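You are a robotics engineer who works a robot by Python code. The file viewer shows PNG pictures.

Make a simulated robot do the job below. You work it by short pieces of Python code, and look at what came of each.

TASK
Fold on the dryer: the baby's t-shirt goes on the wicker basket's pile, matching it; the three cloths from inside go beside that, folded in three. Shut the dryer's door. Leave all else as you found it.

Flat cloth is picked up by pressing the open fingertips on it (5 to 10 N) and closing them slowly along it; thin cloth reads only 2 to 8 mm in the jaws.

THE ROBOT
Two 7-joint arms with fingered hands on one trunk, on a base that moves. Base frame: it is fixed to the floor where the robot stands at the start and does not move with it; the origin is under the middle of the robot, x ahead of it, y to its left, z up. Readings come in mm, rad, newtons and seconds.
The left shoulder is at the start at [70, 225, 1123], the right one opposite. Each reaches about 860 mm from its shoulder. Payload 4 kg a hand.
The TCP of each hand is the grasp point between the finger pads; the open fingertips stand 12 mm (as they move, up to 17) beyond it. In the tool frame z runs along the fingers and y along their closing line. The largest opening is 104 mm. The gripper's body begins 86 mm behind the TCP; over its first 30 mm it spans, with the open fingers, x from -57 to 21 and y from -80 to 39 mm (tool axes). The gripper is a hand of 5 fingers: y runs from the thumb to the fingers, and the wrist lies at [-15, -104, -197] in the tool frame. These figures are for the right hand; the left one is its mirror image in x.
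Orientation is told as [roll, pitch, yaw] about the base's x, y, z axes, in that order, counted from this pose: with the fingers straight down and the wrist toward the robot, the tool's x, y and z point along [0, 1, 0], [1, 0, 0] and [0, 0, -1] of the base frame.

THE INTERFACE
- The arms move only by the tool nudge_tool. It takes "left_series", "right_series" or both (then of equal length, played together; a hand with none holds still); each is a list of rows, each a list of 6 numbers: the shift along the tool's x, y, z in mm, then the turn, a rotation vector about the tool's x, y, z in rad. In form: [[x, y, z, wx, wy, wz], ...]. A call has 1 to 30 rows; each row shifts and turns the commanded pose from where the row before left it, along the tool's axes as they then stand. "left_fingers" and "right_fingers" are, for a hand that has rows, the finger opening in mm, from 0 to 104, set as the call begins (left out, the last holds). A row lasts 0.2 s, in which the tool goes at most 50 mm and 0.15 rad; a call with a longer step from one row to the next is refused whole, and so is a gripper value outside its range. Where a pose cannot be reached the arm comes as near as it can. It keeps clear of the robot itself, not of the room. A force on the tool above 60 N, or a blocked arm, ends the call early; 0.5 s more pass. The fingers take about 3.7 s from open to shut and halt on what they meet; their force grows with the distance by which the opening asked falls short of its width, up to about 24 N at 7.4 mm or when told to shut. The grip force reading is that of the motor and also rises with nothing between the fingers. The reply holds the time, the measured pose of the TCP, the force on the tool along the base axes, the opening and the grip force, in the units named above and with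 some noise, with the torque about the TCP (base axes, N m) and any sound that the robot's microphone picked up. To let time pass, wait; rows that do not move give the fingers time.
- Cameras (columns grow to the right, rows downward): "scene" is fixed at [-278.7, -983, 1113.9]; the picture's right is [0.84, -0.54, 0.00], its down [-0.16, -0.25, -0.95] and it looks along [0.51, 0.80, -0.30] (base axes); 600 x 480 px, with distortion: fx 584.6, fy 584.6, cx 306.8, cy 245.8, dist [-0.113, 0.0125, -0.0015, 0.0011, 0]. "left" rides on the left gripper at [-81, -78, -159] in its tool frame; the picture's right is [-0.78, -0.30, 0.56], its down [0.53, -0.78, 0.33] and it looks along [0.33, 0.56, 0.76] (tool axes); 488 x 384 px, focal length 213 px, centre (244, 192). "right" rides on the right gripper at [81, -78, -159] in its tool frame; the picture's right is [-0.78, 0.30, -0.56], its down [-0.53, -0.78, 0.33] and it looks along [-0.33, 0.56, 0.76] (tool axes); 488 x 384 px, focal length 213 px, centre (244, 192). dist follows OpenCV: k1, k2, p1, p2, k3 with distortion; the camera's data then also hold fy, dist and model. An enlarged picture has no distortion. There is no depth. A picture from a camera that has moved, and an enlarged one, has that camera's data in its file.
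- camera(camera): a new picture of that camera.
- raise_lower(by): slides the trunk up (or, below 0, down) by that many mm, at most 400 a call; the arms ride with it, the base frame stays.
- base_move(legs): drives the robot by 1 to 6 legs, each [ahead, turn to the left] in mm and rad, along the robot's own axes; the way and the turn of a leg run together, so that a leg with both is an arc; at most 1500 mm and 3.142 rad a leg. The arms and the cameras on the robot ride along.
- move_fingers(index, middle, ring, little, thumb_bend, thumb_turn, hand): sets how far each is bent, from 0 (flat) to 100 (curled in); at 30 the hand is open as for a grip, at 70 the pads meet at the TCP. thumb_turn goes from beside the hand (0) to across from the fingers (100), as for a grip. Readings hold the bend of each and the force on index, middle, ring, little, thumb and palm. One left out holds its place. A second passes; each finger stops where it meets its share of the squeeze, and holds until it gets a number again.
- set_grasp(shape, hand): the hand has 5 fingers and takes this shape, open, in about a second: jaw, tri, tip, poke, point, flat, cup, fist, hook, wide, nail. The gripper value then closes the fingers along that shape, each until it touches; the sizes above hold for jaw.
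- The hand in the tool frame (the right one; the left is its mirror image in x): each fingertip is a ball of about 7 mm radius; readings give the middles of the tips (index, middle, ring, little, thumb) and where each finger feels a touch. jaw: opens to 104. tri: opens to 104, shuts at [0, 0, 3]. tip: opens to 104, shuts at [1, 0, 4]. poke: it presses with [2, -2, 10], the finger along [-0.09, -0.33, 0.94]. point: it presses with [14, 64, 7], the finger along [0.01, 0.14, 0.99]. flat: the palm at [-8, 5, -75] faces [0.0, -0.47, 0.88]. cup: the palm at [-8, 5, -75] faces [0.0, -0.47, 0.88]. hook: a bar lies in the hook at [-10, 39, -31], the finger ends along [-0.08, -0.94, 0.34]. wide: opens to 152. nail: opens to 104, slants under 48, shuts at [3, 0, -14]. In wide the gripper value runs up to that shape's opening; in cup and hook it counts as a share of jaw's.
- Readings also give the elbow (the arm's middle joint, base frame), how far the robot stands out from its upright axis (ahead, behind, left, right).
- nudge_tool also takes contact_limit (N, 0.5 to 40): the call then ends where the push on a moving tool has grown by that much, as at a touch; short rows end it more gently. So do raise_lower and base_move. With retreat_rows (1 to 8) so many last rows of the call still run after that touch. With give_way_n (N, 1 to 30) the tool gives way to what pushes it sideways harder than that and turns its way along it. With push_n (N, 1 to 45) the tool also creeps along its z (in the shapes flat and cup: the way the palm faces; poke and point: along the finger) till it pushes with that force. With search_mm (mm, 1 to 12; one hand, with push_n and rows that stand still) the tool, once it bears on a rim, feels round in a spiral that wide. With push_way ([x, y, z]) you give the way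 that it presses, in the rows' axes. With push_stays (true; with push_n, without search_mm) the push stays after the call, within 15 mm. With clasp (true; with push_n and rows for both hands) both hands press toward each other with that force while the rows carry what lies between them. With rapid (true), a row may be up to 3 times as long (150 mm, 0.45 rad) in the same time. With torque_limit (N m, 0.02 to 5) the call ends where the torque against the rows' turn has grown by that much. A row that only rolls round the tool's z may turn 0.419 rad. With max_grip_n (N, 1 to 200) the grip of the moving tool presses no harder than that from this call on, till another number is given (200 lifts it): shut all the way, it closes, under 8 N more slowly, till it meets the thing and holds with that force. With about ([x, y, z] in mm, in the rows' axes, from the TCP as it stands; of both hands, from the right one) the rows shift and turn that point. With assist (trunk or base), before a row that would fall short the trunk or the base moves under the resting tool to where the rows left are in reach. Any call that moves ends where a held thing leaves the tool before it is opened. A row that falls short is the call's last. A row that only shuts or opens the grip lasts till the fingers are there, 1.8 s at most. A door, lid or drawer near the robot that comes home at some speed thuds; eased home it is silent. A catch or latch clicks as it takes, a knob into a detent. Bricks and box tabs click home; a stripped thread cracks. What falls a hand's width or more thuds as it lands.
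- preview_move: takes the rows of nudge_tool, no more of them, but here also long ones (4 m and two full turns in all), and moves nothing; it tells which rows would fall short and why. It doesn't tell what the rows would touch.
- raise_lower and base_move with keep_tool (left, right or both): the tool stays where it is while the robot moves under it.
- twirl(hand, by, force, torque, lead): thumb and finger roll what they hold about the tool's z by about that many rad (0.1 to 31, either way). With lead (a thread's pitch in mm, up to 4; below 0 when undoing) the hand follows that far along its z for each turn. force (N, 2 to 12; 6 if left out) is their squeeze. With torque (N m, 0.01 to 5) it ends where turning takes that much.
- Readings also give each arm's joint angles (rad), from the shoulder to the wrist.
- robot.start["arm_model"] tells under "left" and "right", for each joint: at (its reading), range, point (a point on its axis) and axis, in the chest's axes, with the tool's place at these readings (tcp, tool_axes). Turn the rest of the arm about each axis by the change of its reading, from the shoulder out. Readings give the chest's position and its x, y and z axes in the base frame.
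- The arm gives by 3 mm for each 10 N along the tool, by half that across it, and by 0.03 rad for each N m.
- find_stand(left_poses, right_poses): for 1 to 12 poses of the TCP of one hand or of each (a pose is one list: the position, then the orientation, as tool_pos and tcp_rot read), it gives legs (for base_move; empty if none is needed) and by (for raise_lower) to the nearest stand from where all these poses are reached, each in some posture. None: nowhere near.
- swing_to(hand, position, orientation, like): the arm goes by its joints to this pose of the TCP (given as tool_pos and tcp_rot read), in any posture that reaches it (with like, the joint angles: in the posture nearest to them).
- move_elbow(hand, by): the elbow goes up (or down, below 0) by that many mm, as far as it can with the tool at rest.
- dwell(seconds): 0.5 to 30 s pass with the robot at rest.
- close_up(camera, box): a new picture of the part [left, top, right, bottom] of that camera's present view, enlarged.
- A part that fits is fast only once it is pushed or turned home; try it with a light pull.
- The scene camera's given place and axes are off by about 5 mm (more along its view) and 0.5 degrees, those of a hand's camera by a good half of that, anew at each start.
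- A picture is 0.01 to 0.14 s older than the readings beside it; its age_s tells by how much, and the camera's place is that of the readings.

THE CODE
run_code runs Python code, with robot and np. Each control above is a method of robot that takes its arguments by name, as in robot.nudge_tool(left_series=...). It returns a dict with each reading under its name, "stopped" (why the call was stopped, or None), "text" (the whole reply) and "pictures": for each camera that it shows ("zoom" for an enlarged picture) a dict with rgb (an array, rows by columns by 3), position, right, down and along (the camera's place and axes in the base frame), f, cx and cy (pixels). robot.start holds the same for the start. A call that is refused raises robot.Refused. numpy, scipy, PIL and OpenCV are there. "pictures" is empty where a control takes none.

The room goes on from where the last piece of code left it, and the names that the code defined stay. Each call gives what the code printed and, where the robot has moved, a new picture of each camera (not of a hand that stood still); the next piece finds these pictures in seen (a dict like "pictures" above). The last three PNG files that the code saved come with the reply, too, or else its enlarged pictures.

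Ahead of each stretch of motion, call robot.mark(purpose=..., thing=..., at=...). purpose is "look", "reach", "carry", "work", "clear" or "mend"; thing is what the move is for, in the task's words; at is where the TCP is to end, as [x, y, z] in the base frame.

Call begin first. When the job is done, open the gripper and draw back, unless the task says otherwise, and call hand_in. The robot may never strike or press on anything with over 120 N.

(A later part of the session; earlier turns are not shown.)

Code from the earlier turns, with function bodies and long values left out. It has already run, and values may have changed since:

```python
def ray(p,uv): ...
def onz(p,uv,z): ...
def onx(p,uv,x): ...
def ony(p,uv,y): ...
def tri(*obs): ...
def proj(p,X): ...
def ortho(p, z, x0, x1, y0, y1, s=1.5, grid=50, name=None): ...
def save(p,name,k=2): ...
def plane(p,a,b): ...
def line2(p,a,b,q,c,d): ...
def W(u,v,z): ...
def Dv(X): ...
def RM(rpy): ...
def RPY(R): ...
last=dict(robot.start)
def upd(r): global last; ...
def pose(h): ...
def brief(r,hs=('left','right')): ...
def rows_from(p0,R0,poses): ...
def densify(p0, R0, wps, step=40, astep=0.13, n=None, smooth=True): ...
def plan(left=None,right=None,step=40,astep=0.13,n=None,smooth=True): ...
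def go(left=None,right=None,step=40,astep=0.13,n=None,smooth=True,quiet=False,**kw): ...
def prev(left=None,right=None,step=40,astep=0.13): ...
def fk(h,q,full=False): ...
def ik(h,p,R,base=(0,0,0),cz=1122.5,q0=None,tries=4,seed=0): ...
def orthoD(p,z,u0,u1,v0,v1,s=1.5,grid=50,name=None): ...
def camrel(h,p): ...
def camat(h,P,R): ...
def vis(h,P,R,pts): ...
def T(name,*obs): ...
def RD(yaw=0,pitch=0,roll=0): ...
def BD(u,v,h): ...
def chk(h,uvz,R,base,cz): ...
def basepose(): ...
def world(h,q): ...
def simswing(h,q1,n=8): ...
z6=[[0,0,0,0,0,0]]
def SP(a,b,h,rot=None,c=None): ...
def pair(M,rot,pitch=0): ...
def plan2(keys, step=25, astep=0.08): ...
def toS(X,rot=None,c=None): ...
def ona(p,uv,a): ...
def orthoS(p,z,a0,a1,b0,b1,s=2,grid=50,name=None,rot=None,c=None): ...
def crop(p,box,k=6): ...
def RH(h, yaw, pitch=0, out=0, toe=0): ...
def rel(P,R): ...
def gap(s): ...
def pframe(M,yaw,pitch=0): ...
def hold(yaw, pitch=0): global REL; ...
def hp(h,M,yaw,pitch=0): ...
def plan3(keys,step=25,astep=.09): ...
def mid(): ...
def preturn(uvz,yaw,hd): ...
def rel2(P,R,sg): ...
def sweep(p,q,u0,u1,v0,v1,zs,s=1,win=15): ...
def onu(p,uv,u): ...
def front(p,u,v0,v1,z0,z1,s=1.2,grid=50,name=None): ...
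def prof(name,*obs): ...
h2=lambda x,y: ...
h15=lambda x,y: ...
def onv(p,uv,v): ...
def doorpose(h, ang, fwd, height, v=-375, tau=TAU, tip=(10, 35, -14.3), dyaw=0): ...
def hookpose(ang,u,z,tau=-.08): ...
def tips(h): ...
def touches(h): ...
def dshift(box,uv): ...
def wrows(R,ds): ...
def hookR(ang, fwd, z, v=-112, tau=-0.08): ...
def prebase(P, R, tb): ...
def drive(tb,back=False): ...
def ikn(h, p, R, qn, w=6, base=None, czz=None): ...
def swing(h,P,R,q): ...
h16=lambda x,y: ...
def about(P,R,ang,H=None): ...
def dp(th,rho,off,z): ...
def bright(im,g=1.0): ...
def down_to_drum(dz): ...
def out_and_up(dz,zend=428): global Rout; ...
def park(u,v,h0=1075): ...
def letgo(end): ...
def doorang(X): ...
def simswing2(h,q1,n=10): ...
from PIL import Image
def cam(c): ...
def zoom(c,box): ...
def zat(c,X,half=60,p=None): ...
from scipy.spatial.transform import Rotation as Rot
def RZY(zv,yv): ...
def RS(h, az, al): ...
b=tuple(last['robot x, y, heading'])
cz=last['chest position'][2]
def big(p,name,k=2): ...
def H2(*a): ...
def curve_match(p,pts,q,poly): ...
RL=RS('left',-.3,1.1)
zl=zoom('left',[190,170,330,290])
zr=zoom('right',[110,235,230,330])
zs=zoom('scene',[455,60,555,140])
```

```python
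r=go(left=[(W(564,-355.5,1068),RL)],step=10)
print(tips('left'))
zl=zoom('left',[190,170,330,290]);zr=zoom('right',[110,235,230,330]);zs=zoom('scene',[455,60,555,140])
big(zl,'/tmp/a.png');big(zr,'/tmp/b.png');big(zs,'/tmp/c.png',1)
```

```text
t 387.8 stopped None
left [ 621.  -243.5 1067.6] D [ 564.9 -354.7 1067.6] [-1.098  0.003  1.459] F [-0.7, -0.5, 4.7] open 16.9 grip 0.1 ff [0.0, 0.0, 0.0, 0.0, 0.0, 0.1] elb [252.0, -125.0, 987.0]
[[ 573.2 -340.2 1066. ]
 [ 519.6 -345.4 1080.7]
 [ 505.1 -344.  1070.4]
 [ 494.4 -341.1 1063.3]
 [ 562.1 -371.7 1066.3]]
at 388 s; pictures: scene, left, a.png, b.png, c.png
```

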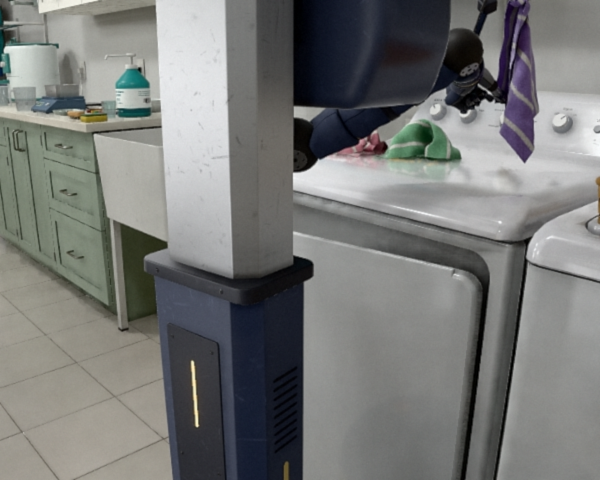

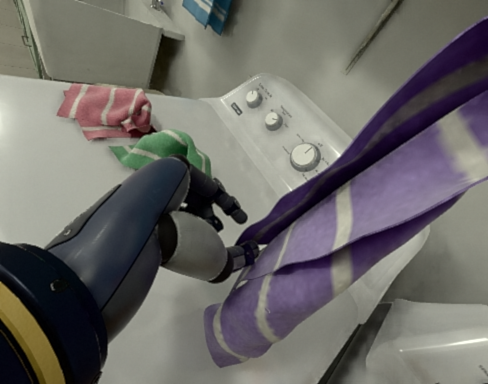

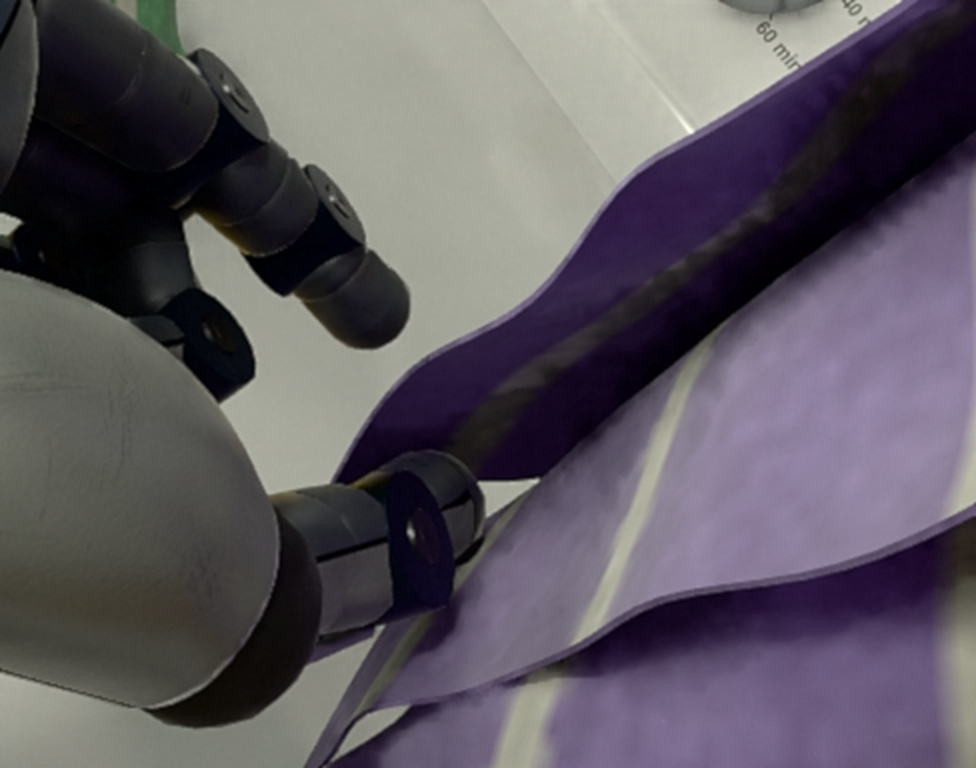

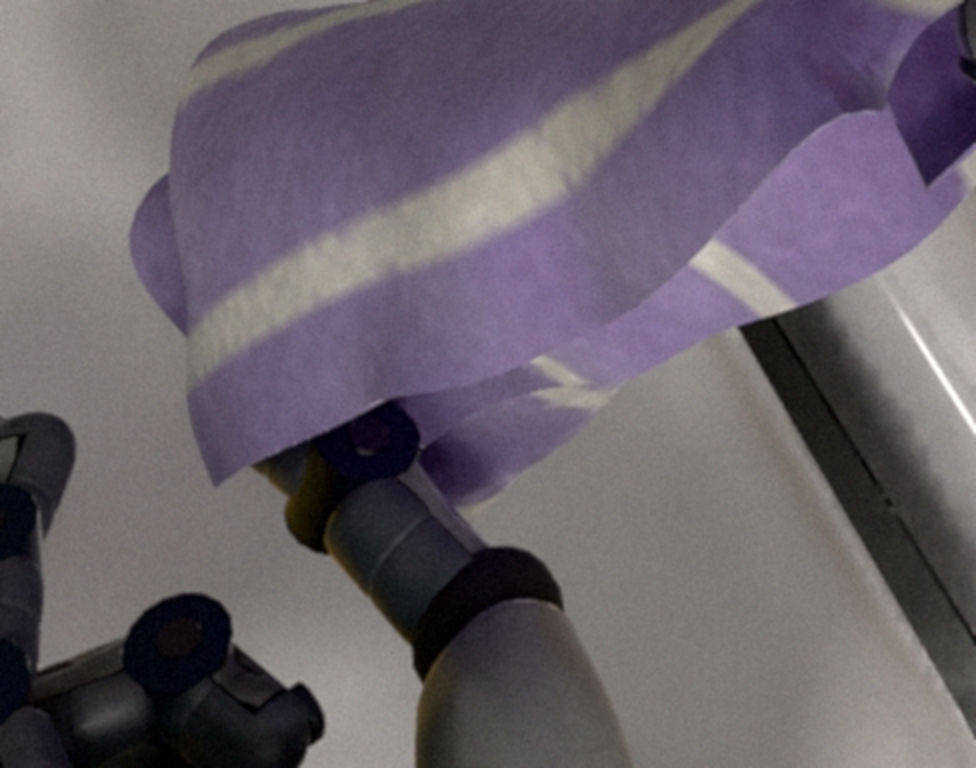

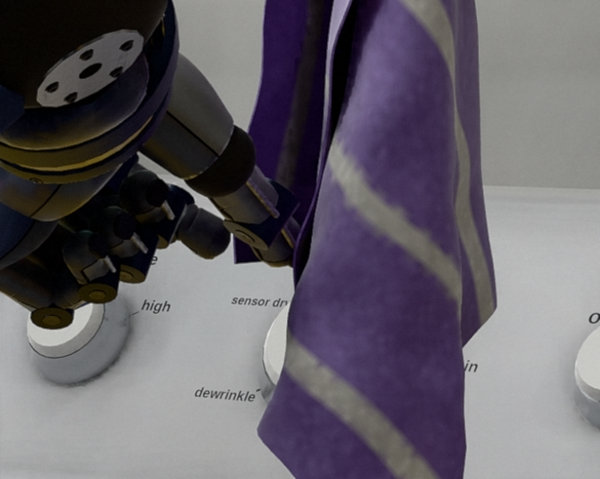

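```python
T('A rs',(zr,H2(216,486)),(zs,(235,264)))
T('s1 near low',(zr,H2(188,395)),(zl,H2(440,470)))
T('s1 far low',(zr,H2(186,342)),(zl,H2(478,478)))
print([Dv(onz(zr,np.array(q)/2,1055)).round()[:2] for q in[(216,486),(188,395),(186,342)]])
for t in tips('left')[[0,4]]: print(proj(zs,W(*t)),proj(zl,W(*t))*2,proj(zr,W(*t))*2)
```

```text
A rs D [ 555.1 -358.1 1050.5] [5.3, 5.3]
s1 near low D [ 572.9 -364.5 1055.7] [0.0, 0.0]
s1 far low D [ 580.4 -368.2 1053.8] [0.7, 0.7]
[array([ 558., -362.]), array([ 573., -365.]), array([ 581., -368.])]
[[234.874 207.197]] [[384.505 298.692]] [[ 52.066 478.9  ]]
[[306.922 210.426]] [[449.806 505.817]] [[280.039 410.875]]
at 388 s; pictures: none, as the robot has not moved
```

```python
P,R=pose('left')
rows=wrows(R,[W(2,0,1),W(2.5,0,1)])+z6*5
r=upd(robot.nudge_tool(left_series=rows,left_fingers=0));brief(r,['left']);print(tips('left'))
zl=zoom('left',[190,170,330,290]);zr=zoom('right',[110,235,230,330])
big(zl,'/tmp/a.png');big(zr,'/tmp/b.png')
```

```text
t 389.9 stopped None
left [ 624.6 -243.2 1069.6] D [ 568.5 -355.1 1069.6] [-1.098  0.003  1.457] F [0.2, 0.0, 2.2] open 0.0 grip 24.0 ff [0.1, 0.0, 0.1, 0.0, 0.1, 0.0] elb [254.0, -126.0, 989.0]
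[[ 574.2 -352.9 1069.4]
 [ 519.  -344.4 1086. ]
 [ 505.1 -342.2 1073.9]
 [ 494.8 -339.3 1068.5]
 [ 569.1 -364.2 1068.6]]
at 390 s; pictures: scene, left, a.png, b.png
```

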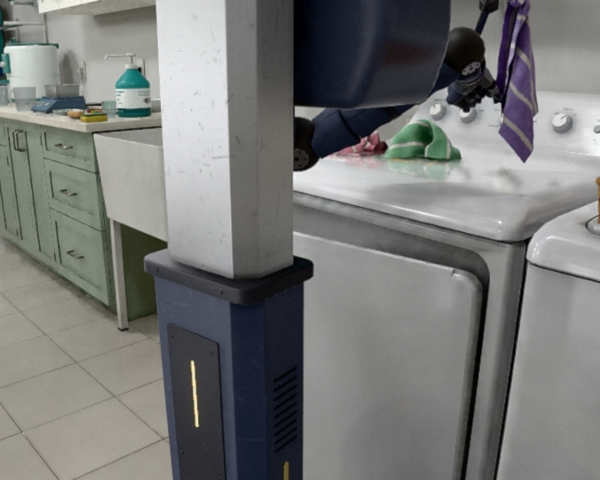

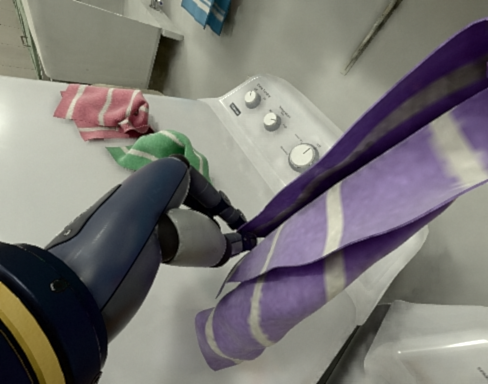

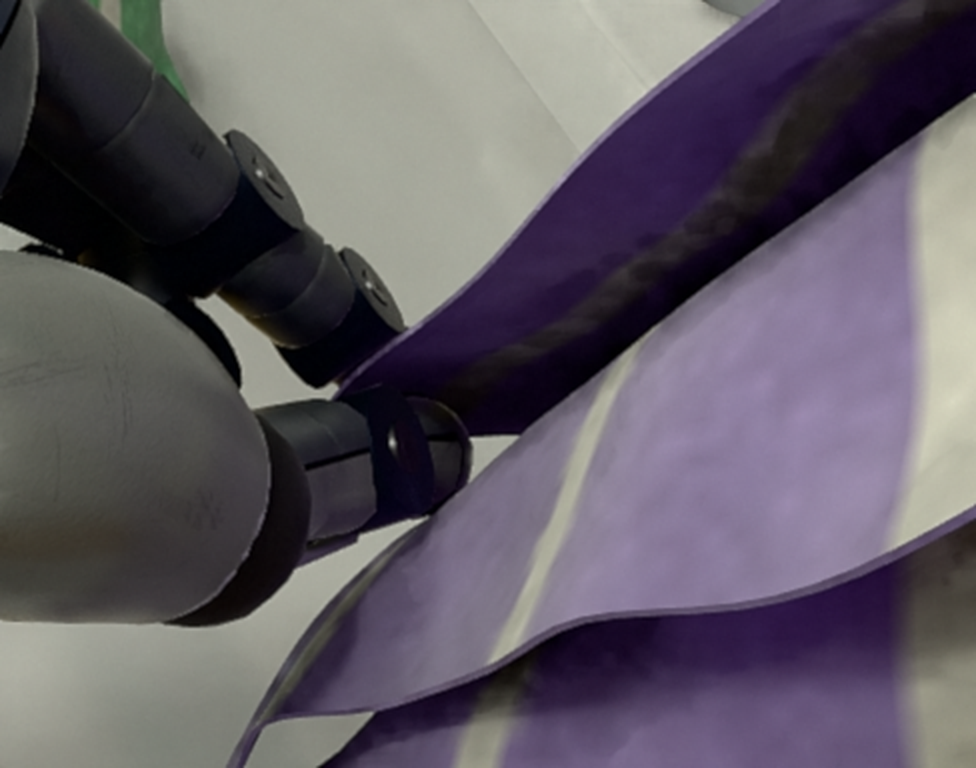

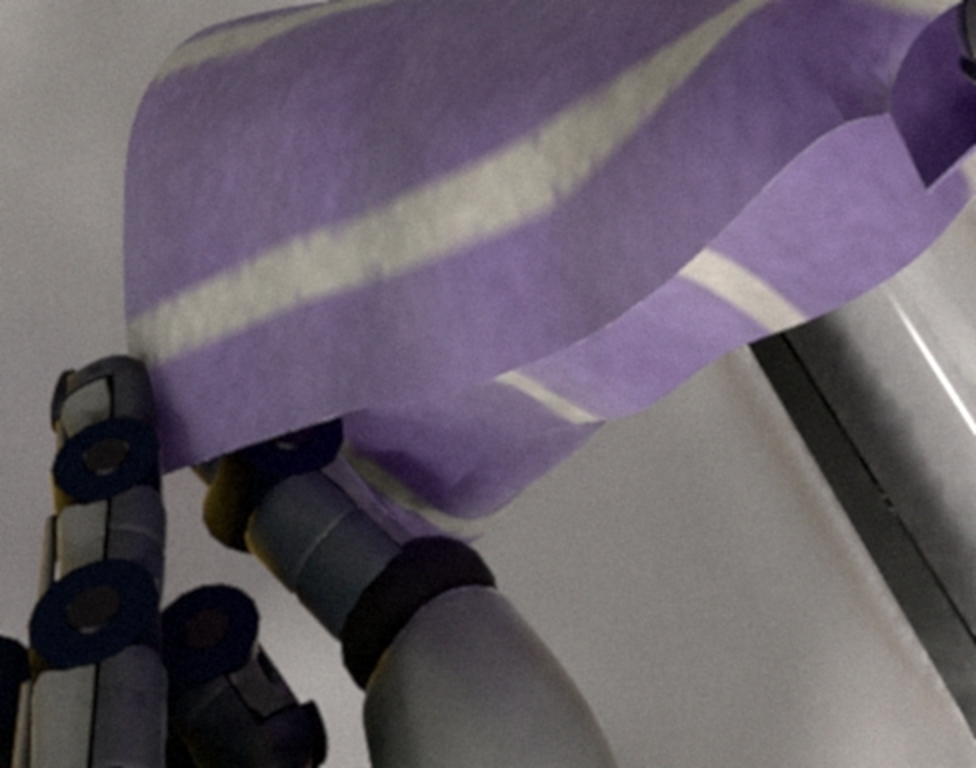

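```python
from scipy.spatial.transform import Slerp
def sl(R0,R1,t): return Slerp([0,1],Rot.from_matrix([R0,R1]))(float(np.clip(t,0,1))).as_matrix()
def level(M,d1,RLf,RRf,n=18,dmid=None,yawbar=0,tl=lambda t:t,tr=lambda t:t):
    (PL,RL0),(PR,RR0)=pose('left'),pose('right')
    M0=(PL+PR)/2;e0=PL-PR;d0=np.linalg.norm(e0);e0=e0/d0;e1=W(-np.sin(yawbar),np.cos(yawbar),0)
    ax=np.cross(e0,e1);an=np.arctan2(np.linalg.norm(ax),e0@e1);ax/=np.linalg.norm(ax)
    L=[];Rr=[]
    for k in range(1,n+1):
        t=k/n;t=.5*t+.5*(3*t*t-2*t**3)
        e=Rot.from_rotvec(ax*an*t).apply(e0);d=d0+(d1-d0)*t-6*np.sin(np.pi*t);m=M0+(M-M0)*t
        L.append((m+e*d/2,sl(RL0,RLf,tl(t))));Rr.append((m-e*d/2,sl(RR0,RRf,tr(t))))
    return {'left_series':rows_from(PL,RL0,L),'right_series':rows_from(PR,RR0,Rr)}
s=level(W(560,-365,1180),180,RH('left',0,-.15,.27),RH('right',0,-.15,.27),n=18)
print(gap(s),np.linalg.norm(np.array(s['left_series'])[:,3:],axis=1).max());print(robot.preview_move(**s)['text'])
```

```text
[53. 46. 41. 36. 35. 37. 43. 44. 48. 44. 32. 24. 21. 21. 25. 31. 37. 42.] 0.09962277191668596
every row is in reach
left fingertips at the last pose, as now bent (base frame): [[606.0, -168.0, 1178.0], [585.0, -146.0, 1230.0], [579.0, -129.0, 1233.0], [576.0, -117.0, 1235.0], [594.0, -169.0, 1175.0]]
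right fingertips at the last pose, as now bent (base frame): [[639.0, -338.0, 1178.0], [629.0, -368.0, 1234.0], [630.0, -386.0, 1236.0], [631.0, -399.0, 1238.0], [628.0, -344.0, 1175.0]]
at 390 s; pictures: scene
```

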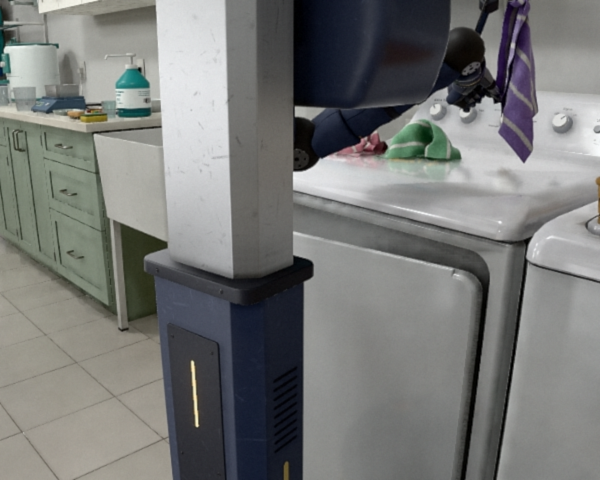

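```python
robot.mark(purpose='work',thing='purple cloth',at=W(560,-275,1180).tolist())
r=upd(robot.nudge_tool(**s));brief(r);print(last['left_joint angles'],last['right_joint angles'])
zs=zoom('scene',[400,0,600,180]);big(zs,'/tmp/c.png',2)
big(cam('left'),'/tmp/a.png');big(cam('right'),'/tmp/b.png')
```

```text
t 394.4 stopped None
left [ 601.4 -166.2 1180.1] D [ 560.  -275.1 1180.1] [-0.267 -0.152  0.19 ] F [-2.7, 0.9, 0.0] open 0.0 grip 23.9 ff [0.1, 0.0, 0.0, 0.0, 0.0, 0.1] elb [295.0, 41.0, 1144.0]
right [ 634.8 -343.1 1180.1] D [ 559.9 -455.1 1180.1] [ 0.272 -0.154  0.188] F [1.0, -2.0, 1.2] open 0.0 grip 3.6 ff [0.1, 0.1, 0.0, 0.0, 0.1, 0.0] elb [484.0, -740.0, 1391.0]
[1.143, 0.415, -0.714, 1.901, 0.787, -1.628, 0.909] [2.197, 0.815, -1.998, 2.115, 1.134, -1.068, 1.693]
at 396 s; pictures: scene, right, left, c.png, a.png, b.png
```

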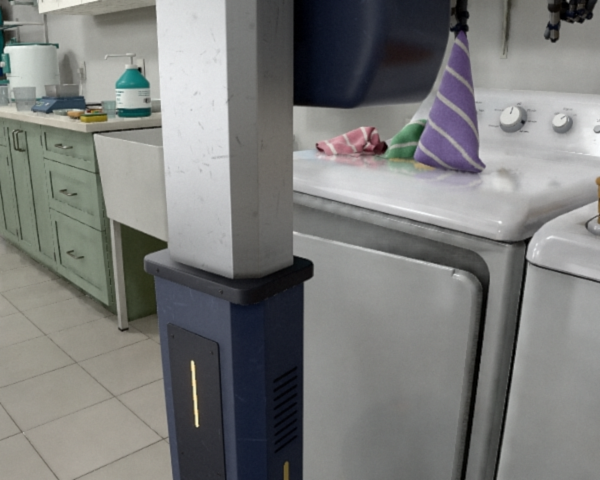

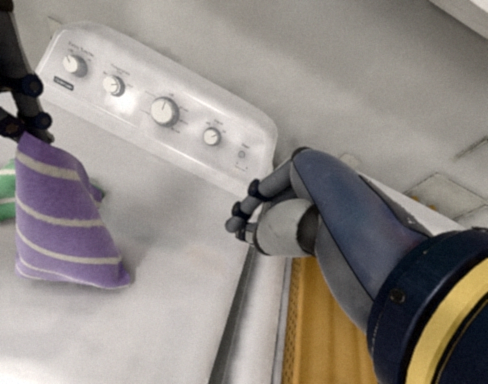

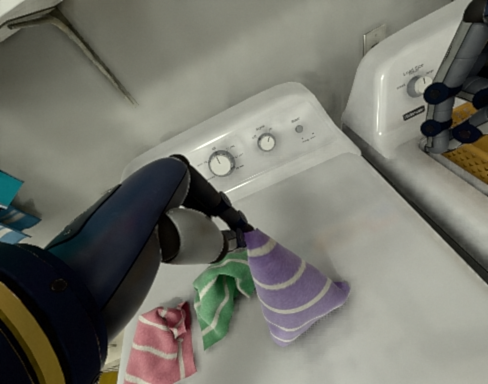

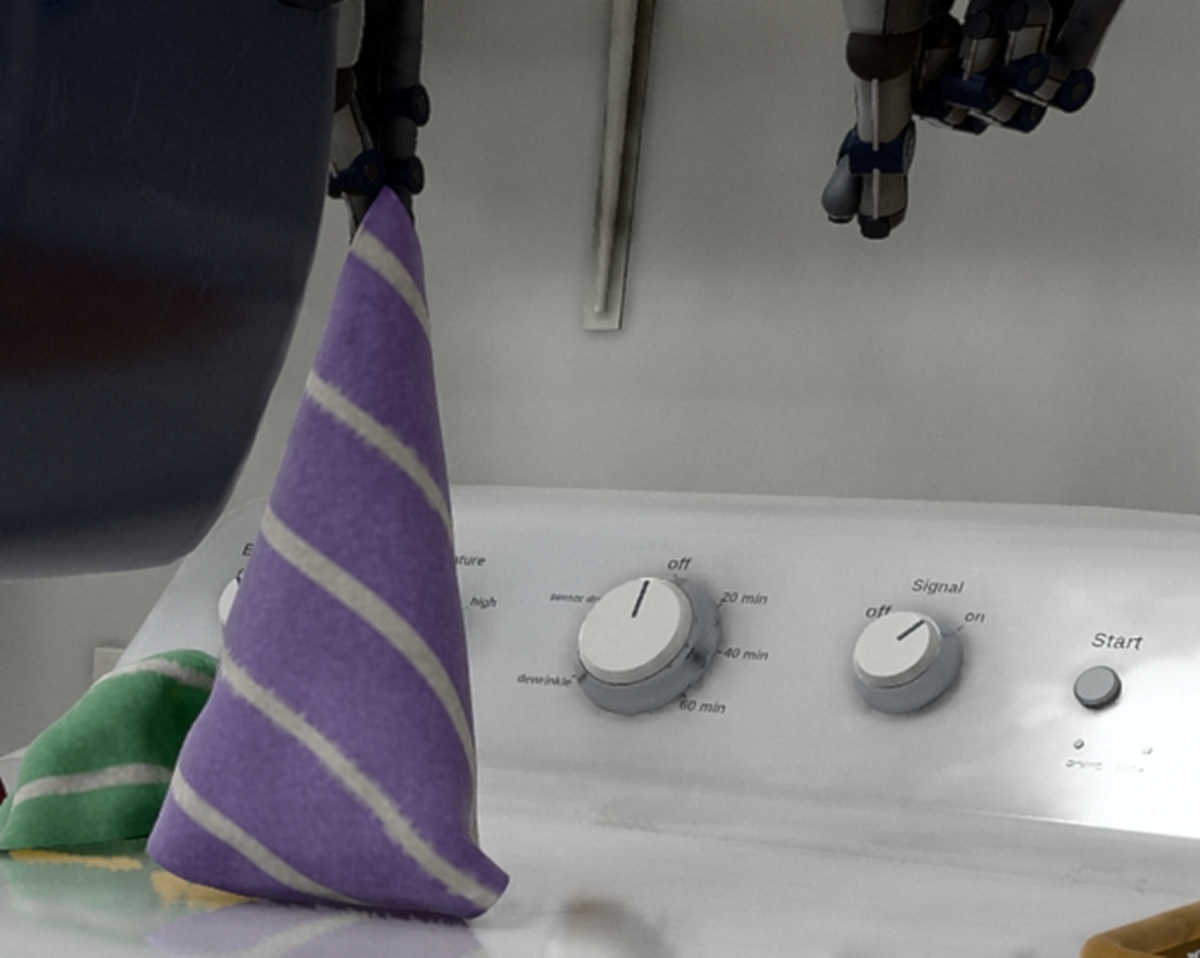

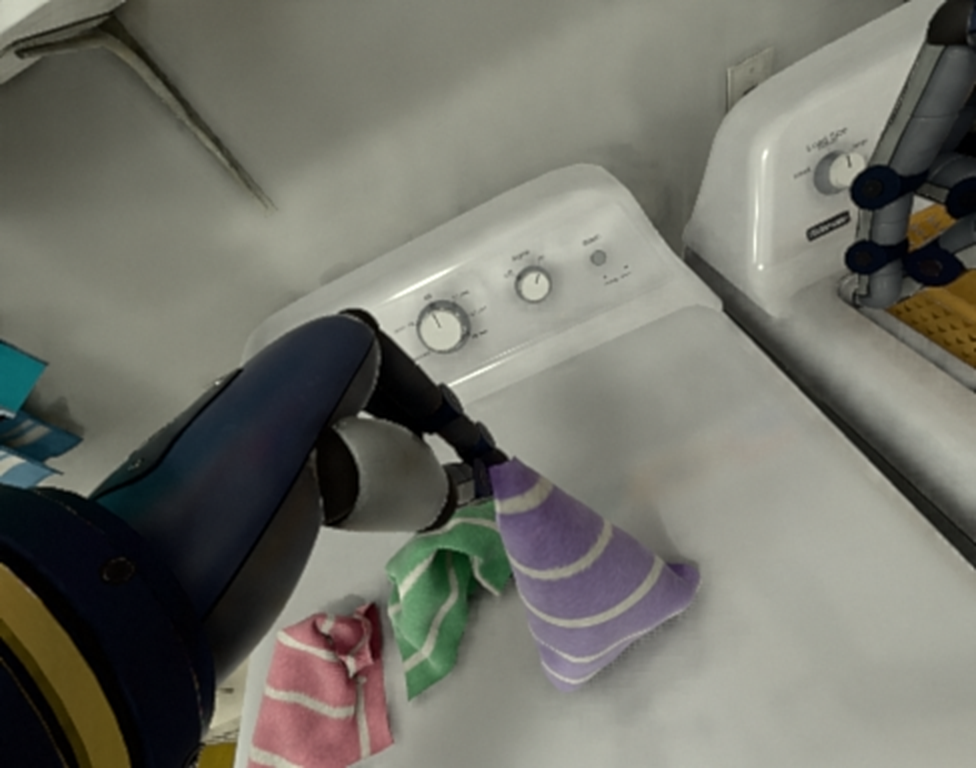

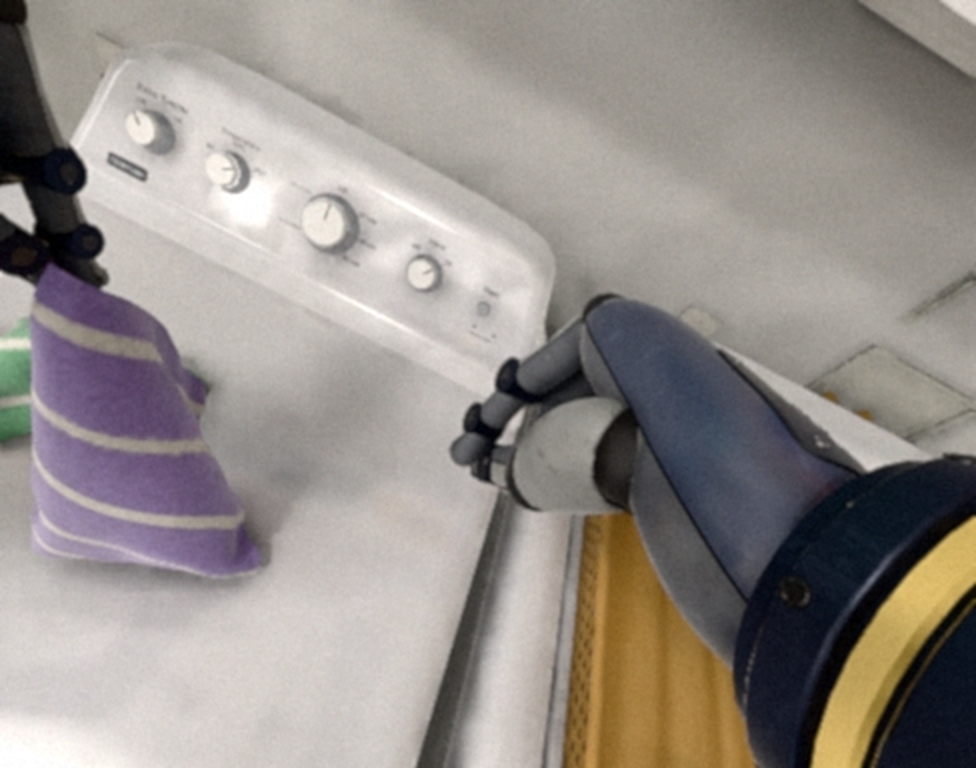

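```python
print(last['right_fingertips'],last['right_bend'],last['left_fingertips'],last['left_bend'])
print(r['text'][:300])
zl=zoom('left',[215,215,375,355]);zr=zoom('right',[0,120,200,300]);zs=zoom('scene',[395,70,515,180])
big(zl,'/tmp/a.png');big(zr,'/tmp/b.png');big(zs,'/tmp/c.png')
```

```text
[[4.8, -4.3, -0.1], [-8.9, -3.4, -53.3], [-24.4, -6.0, -60.1], [-36.2, -7.9, -64.5], [-5.4, 2.4, 1.2]] [74.0, 97.0, 98.0, 99.0, 70.0, 100.0] [[-3.4, 0.4, 2.9], [9.7, -3.2, -57.7], [25.8, -3.9, -65.5], [36.7, -5.3, -70.6], [6.1, -4.0, 2.4]] [71.0, 100.0, 100.0, 100.0, 70.0, 100.0]
time: 394.4
left_tool_pos: [601.4, -166.2, 1180.1]
left_tcp_rot: [-0.267, -0.152, 0.19]
left_wrist_force: [-2.7, 0.9, 0.0]
left_moment: [-0.16, -0.29, -0.09]
left_opening: 0.0
left_grip_force: 23.9
left_shape: tip
left_bend: [71.0, 100.0, 100.0, 100.0, 70.0, 100.0]
left_finger forces: [0.1, 0.0, 0.0
at 397 s; pictures: a.png, b.png, c.png
```

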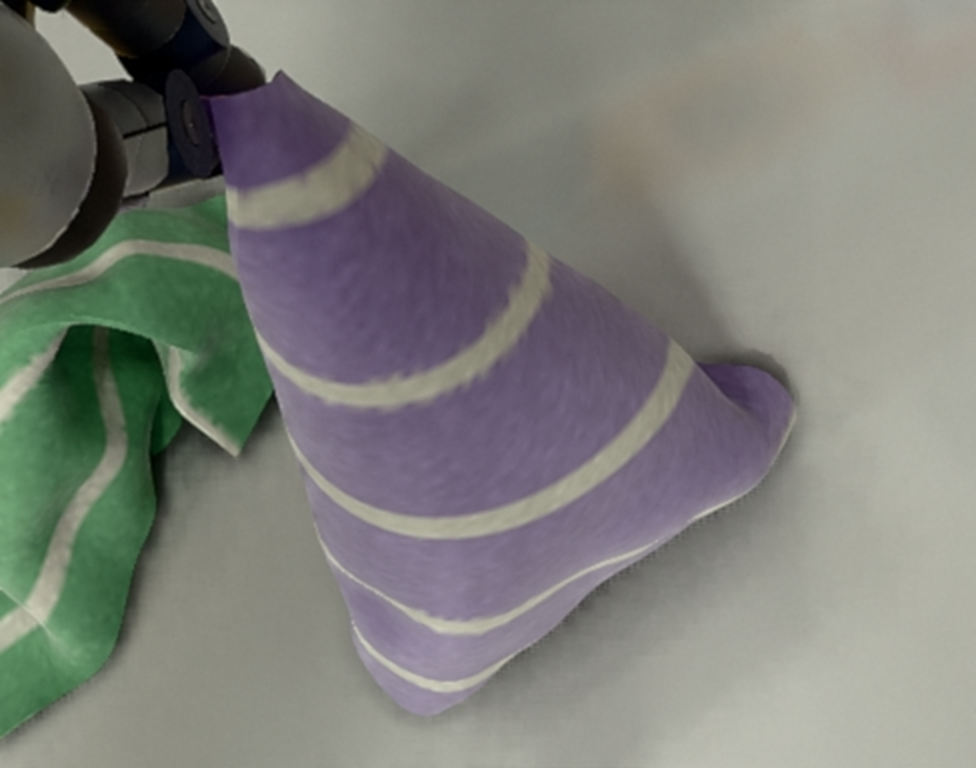

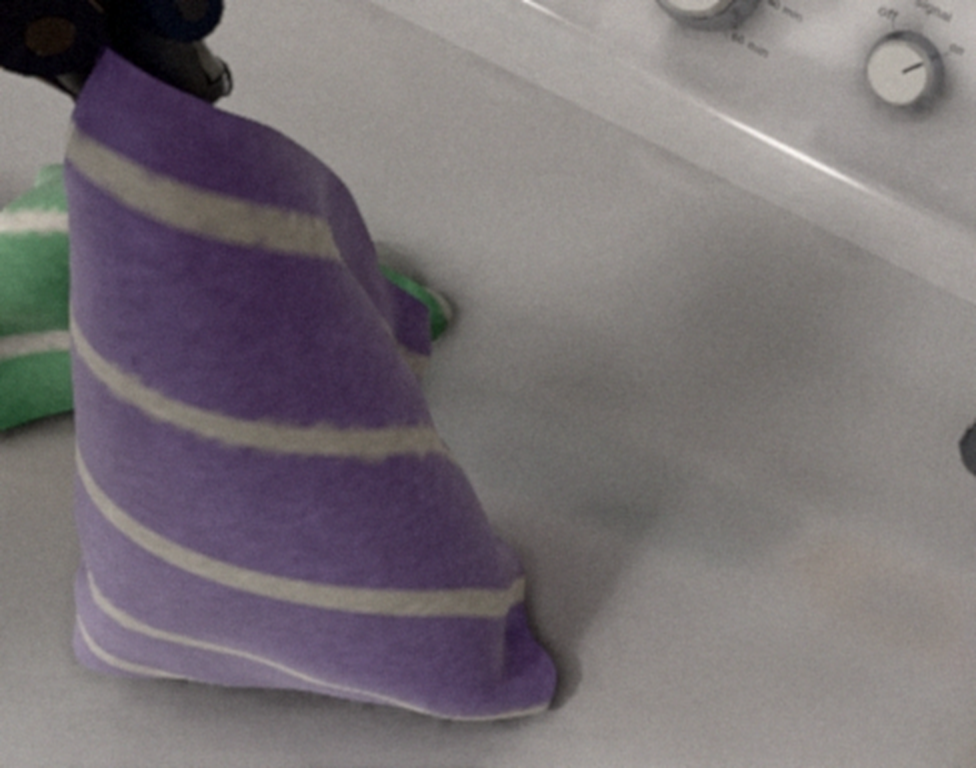

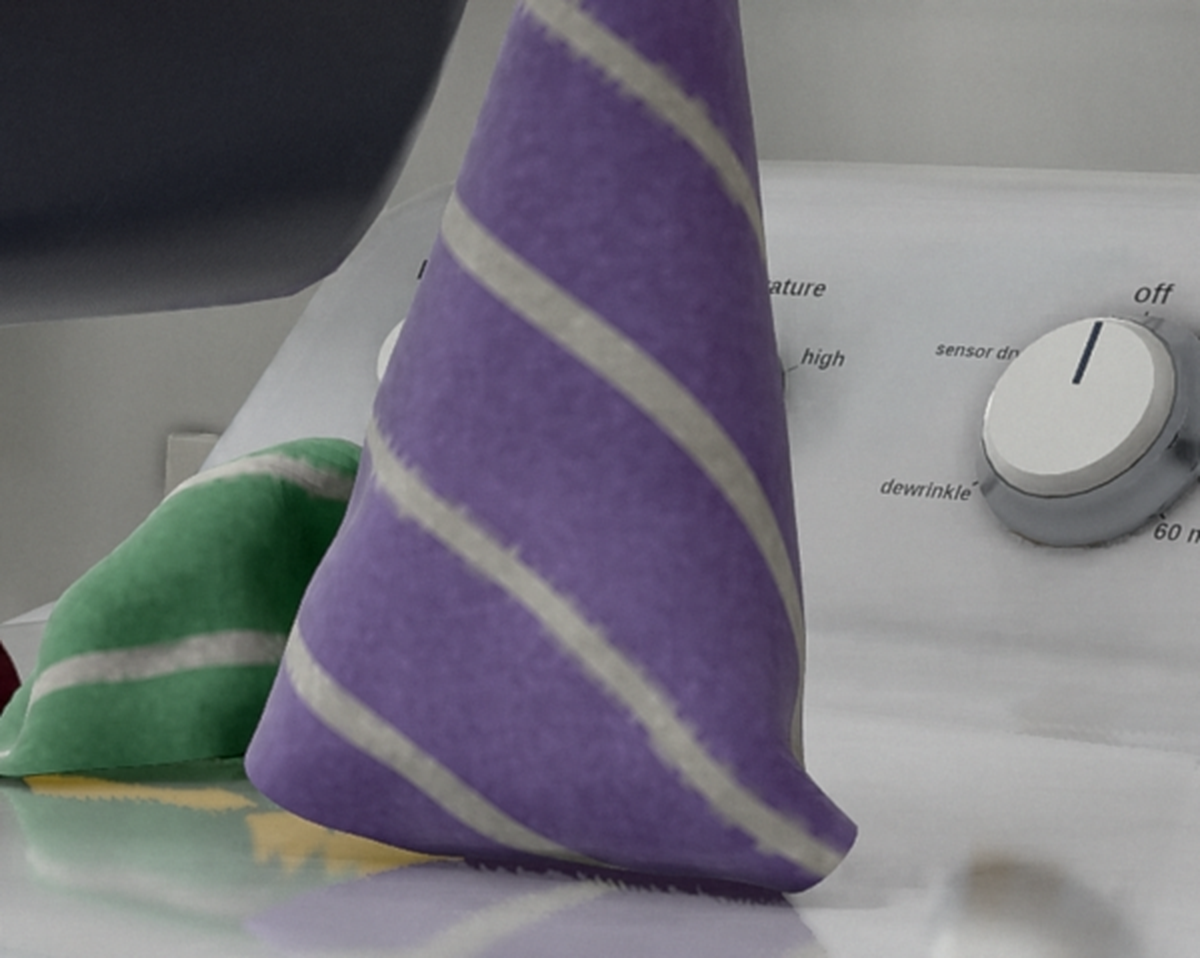

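```python
print([Dv(onz(zl,np.array(q)/2,928)).round()[:2] for q in[(430,712),(560,625),(700,520),(790,430),(750,368)]])
print([Dv(onz(zr,np.array(q)/2,928)).round()[:2] for q in[(100,672),(300,690),(470,720),(552,690)]])
wl=[(W(575,-335,1180),RH('left',0,-.15,.15)),(W(545,-385,1135),RH('left',0,-.15,.05)),(W(495,-435,1050),RH('left',0,-.1,0)),(W(455,-470,975),RH('left',0,-.05,0)),(W(432,-490,946),RH('left',0,0,0))]
wr=[(W(565,-560,1185),RH('right',0,-.15,.25)),(W(560,-660,1170),RH('right',0,-.1,.2)),(W(555,-720,1140),RH('right',0,-.1,.2)),(W(550,-735,1130),RH('right',0,-.1,.2))]
s=plan(wl,wr,step=22);print(len(s['left_series']),gap(s));print(robot.preview_move(**s)['text'])
q,e,m,el=ik('left',*wl[-1],b,cz,q0=last['left_joint angles'],tries=1);print(round(e,1),round(m,2),q.round(2),Dv(el).round())
```

```text
[array([ 500., -224.]), array([ 509., -269.]), array([ 521., -319.]), array([ 534., -354.]), array([ 553., -353.])]
[array([ 500., -223.]), array([ 515., -279.]), array([ 525., -335.]), array([ 544., -355.])]
18 [ 29.  18.   9.   6.  10.  18.  31.  45.  61.  77.  93. 109. 124. 137. 150. 162. 170. 176.]
every row is in reach
left fingertips at the last pose, as now bent (base frame): [[515.0, -404.0, 944.0], [510.0, -393.0, 1005.0], [506.0, -378.0, 1013.0], [503.0, -366.0, 1018.0], [511.0, -396.0, 944.0]]
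right fingertips at the last pose, as now bent (base frame): [[675.0, -612.0, 1131.0], [672.0, -640.0, 1181.0], [672.0, -657.0, 1185.0], [672.0, -670.0, 1187.0], [677.0, -625.0, 1128.0]]
0.1 0.32 [ 1.17 -0.05 -1.6   1.79  0.53 -1.68  1.6 ] [ 338. -165. 1129.]
at 397 s; pictures: scene
```

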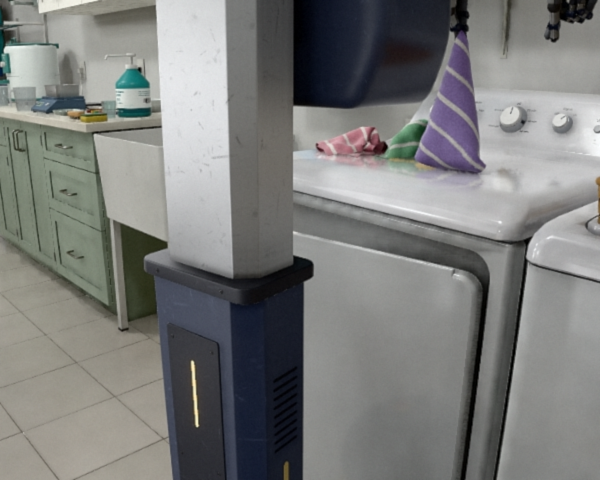

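```python
wl=[(W(640,-345,1182),RH('left',.15,-.15,.2)),(W(615,-375,1160),RH('left',.3,-.15,.1))]
wr=[(W(575,-600,1185),RH('right',0,-.15,.27)),(W(540,-670,1170),RH('right',0,-.1,.25))]
s=plan(wl,wr,step=22);g=gap(s);print(len(s['left_series']),g);t=robot.preview_move(**s)['text'];print(t[:60])
if g.min()>10 and t.startswith('every'):
    robot.mark(purpose='mend',thing='purple cloth',at=W(440,-495,948).tolist())
    r=upd(robot.nudge_tool(**s,right_fingers=40));brief(r);print(last['left_fingertips'])
    zs=zoom('scene',[400,0,600,180]);big(zs,'/tmp/c.png',1)
    big(cam('left'),'/tmp/a.png');big(cam('right'),'/tmp/b.png')
```

```text
11 [ 49.  58.  67.  77.  87.  97. 108. 115. 117. 118. 120.]
every row is in reach
left fingertips at the last pose, as n
t 399.9 stopped None
left [ 673.6 -254.1 1160.5] D [ 614.6 -374.9 1160.5] [-0.103 -0.15   0.483] F [0.6, 0.5, 1.9] open 0.0 grip 24.1 ff [0.0, 0.1, 0.1, 0.1, 0.0, 0.0] elb [374.0, -55.0, 1210.0]
right [ 654.6 -556.5 1170. ] D [ 539.7 -668.5 1170. ] [ 0.25  -0.092  0.185] F [1.3, -1.4, 1.5] open 40.4 grip 0.1 ff [0.1, 0.0, 0.0, 0.0, 0.0, 0.0] elb [368.0, -887.0, 1283.0]
[[-3.4, 0.4, 2.9], [9.7, -3.2, -57.7], [25.8, -3.9, -65.5], [36.7, -5.3, -70.6], [6.2, -3.9, 3.0]]
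at 401 s; pictures: scene, right, left, c.png, a.png, b.png
```

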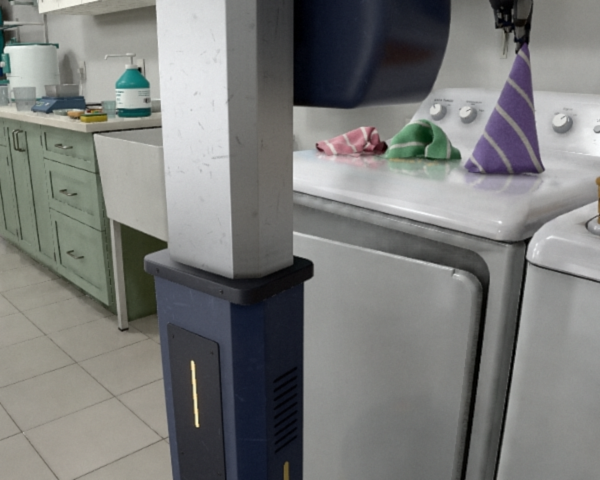

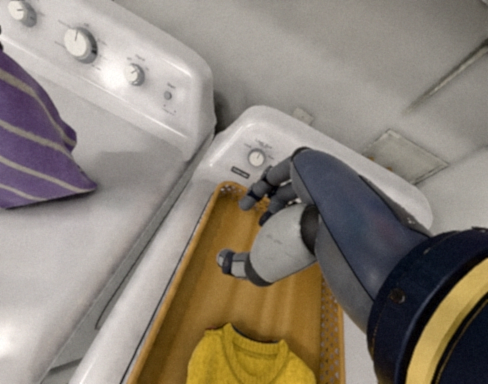

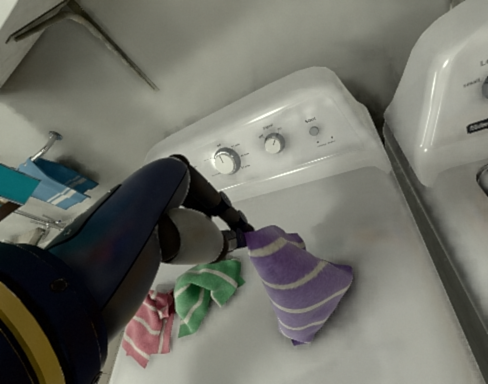

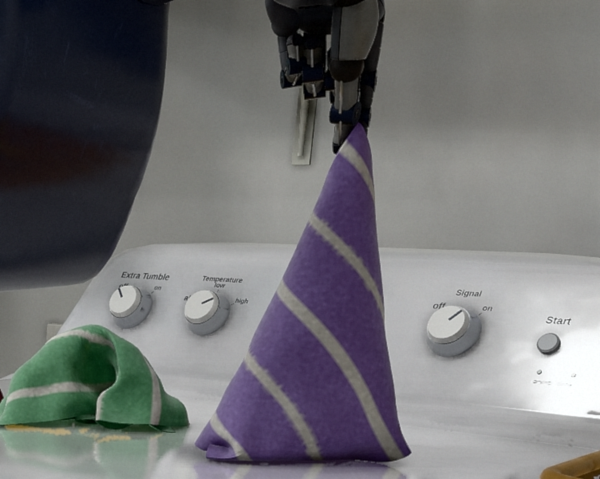

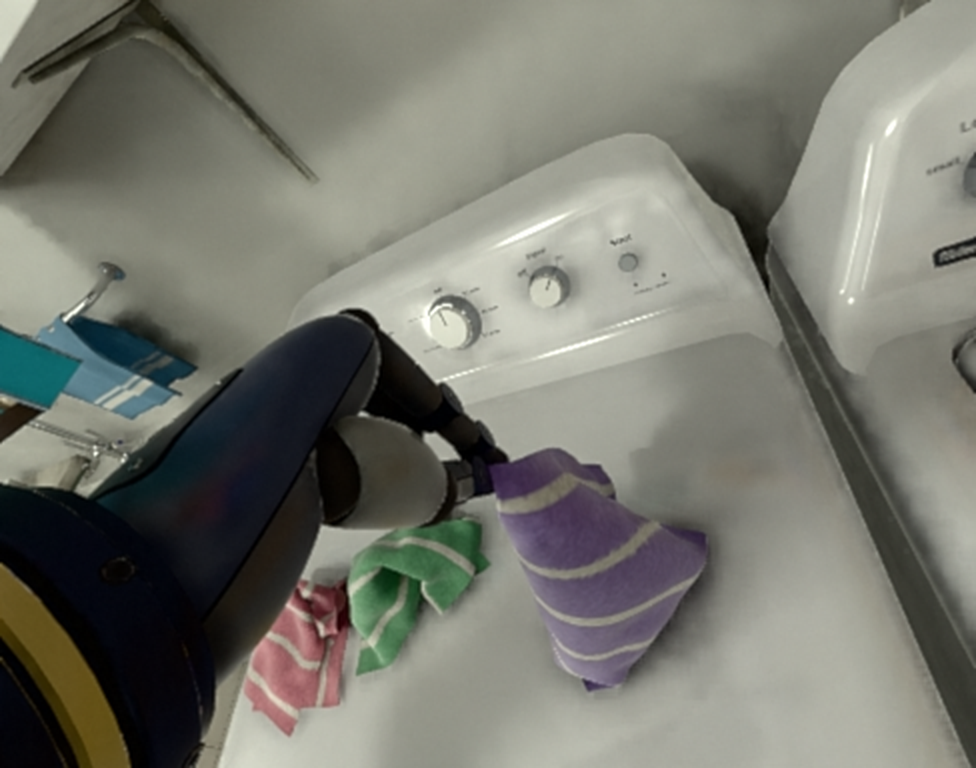

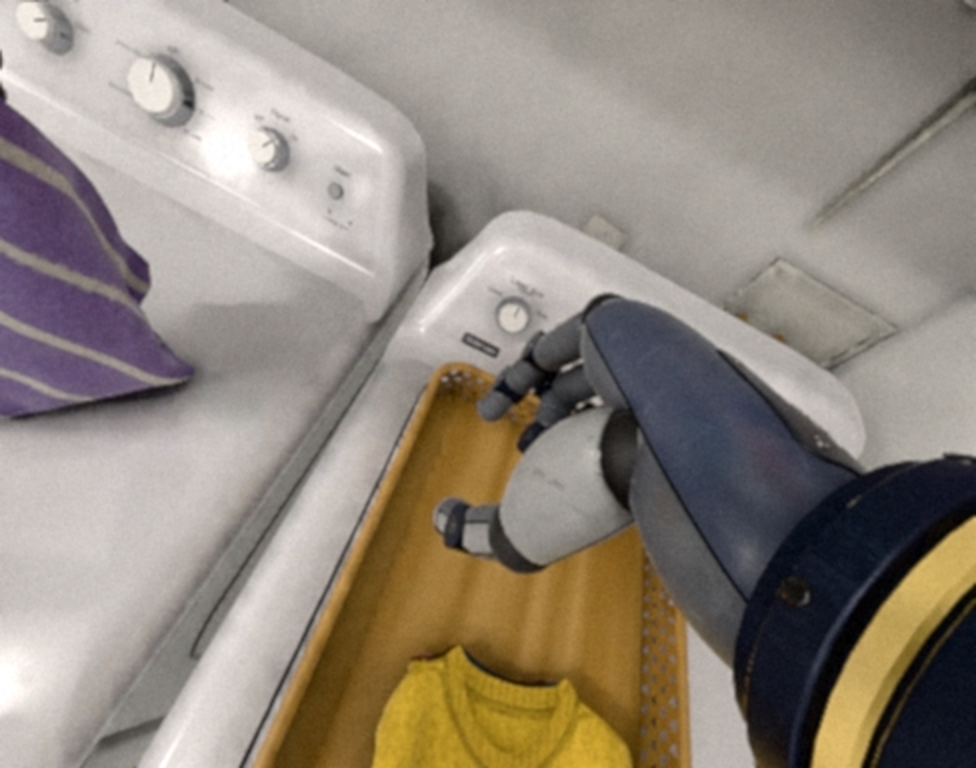

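```python
zl=zoom('left',[235,215,375,355]);zs=zoom('scene',[455,115,555,185]);zr=zoom('right',[0,100,130,220])
big(zl,'/tmp/a.png');big(zs,'/tmp/c.png',2);big(zr,'/tmp/b.png',1)
pl=cam('left');print([Dv(onz(pl,np.array(q)/2,928)).round()[:2] for q in[(587,688),(620,683),(660,620),(705,560),(705,532)]])
```

```text
[array([ 530., -326.]), array([ 534., -352.]), array([ 575., -389.]), array([ 615., -430.]), array([ 636., -435.])]
at 401 s; pictures: a.png, c.png, b.png
```

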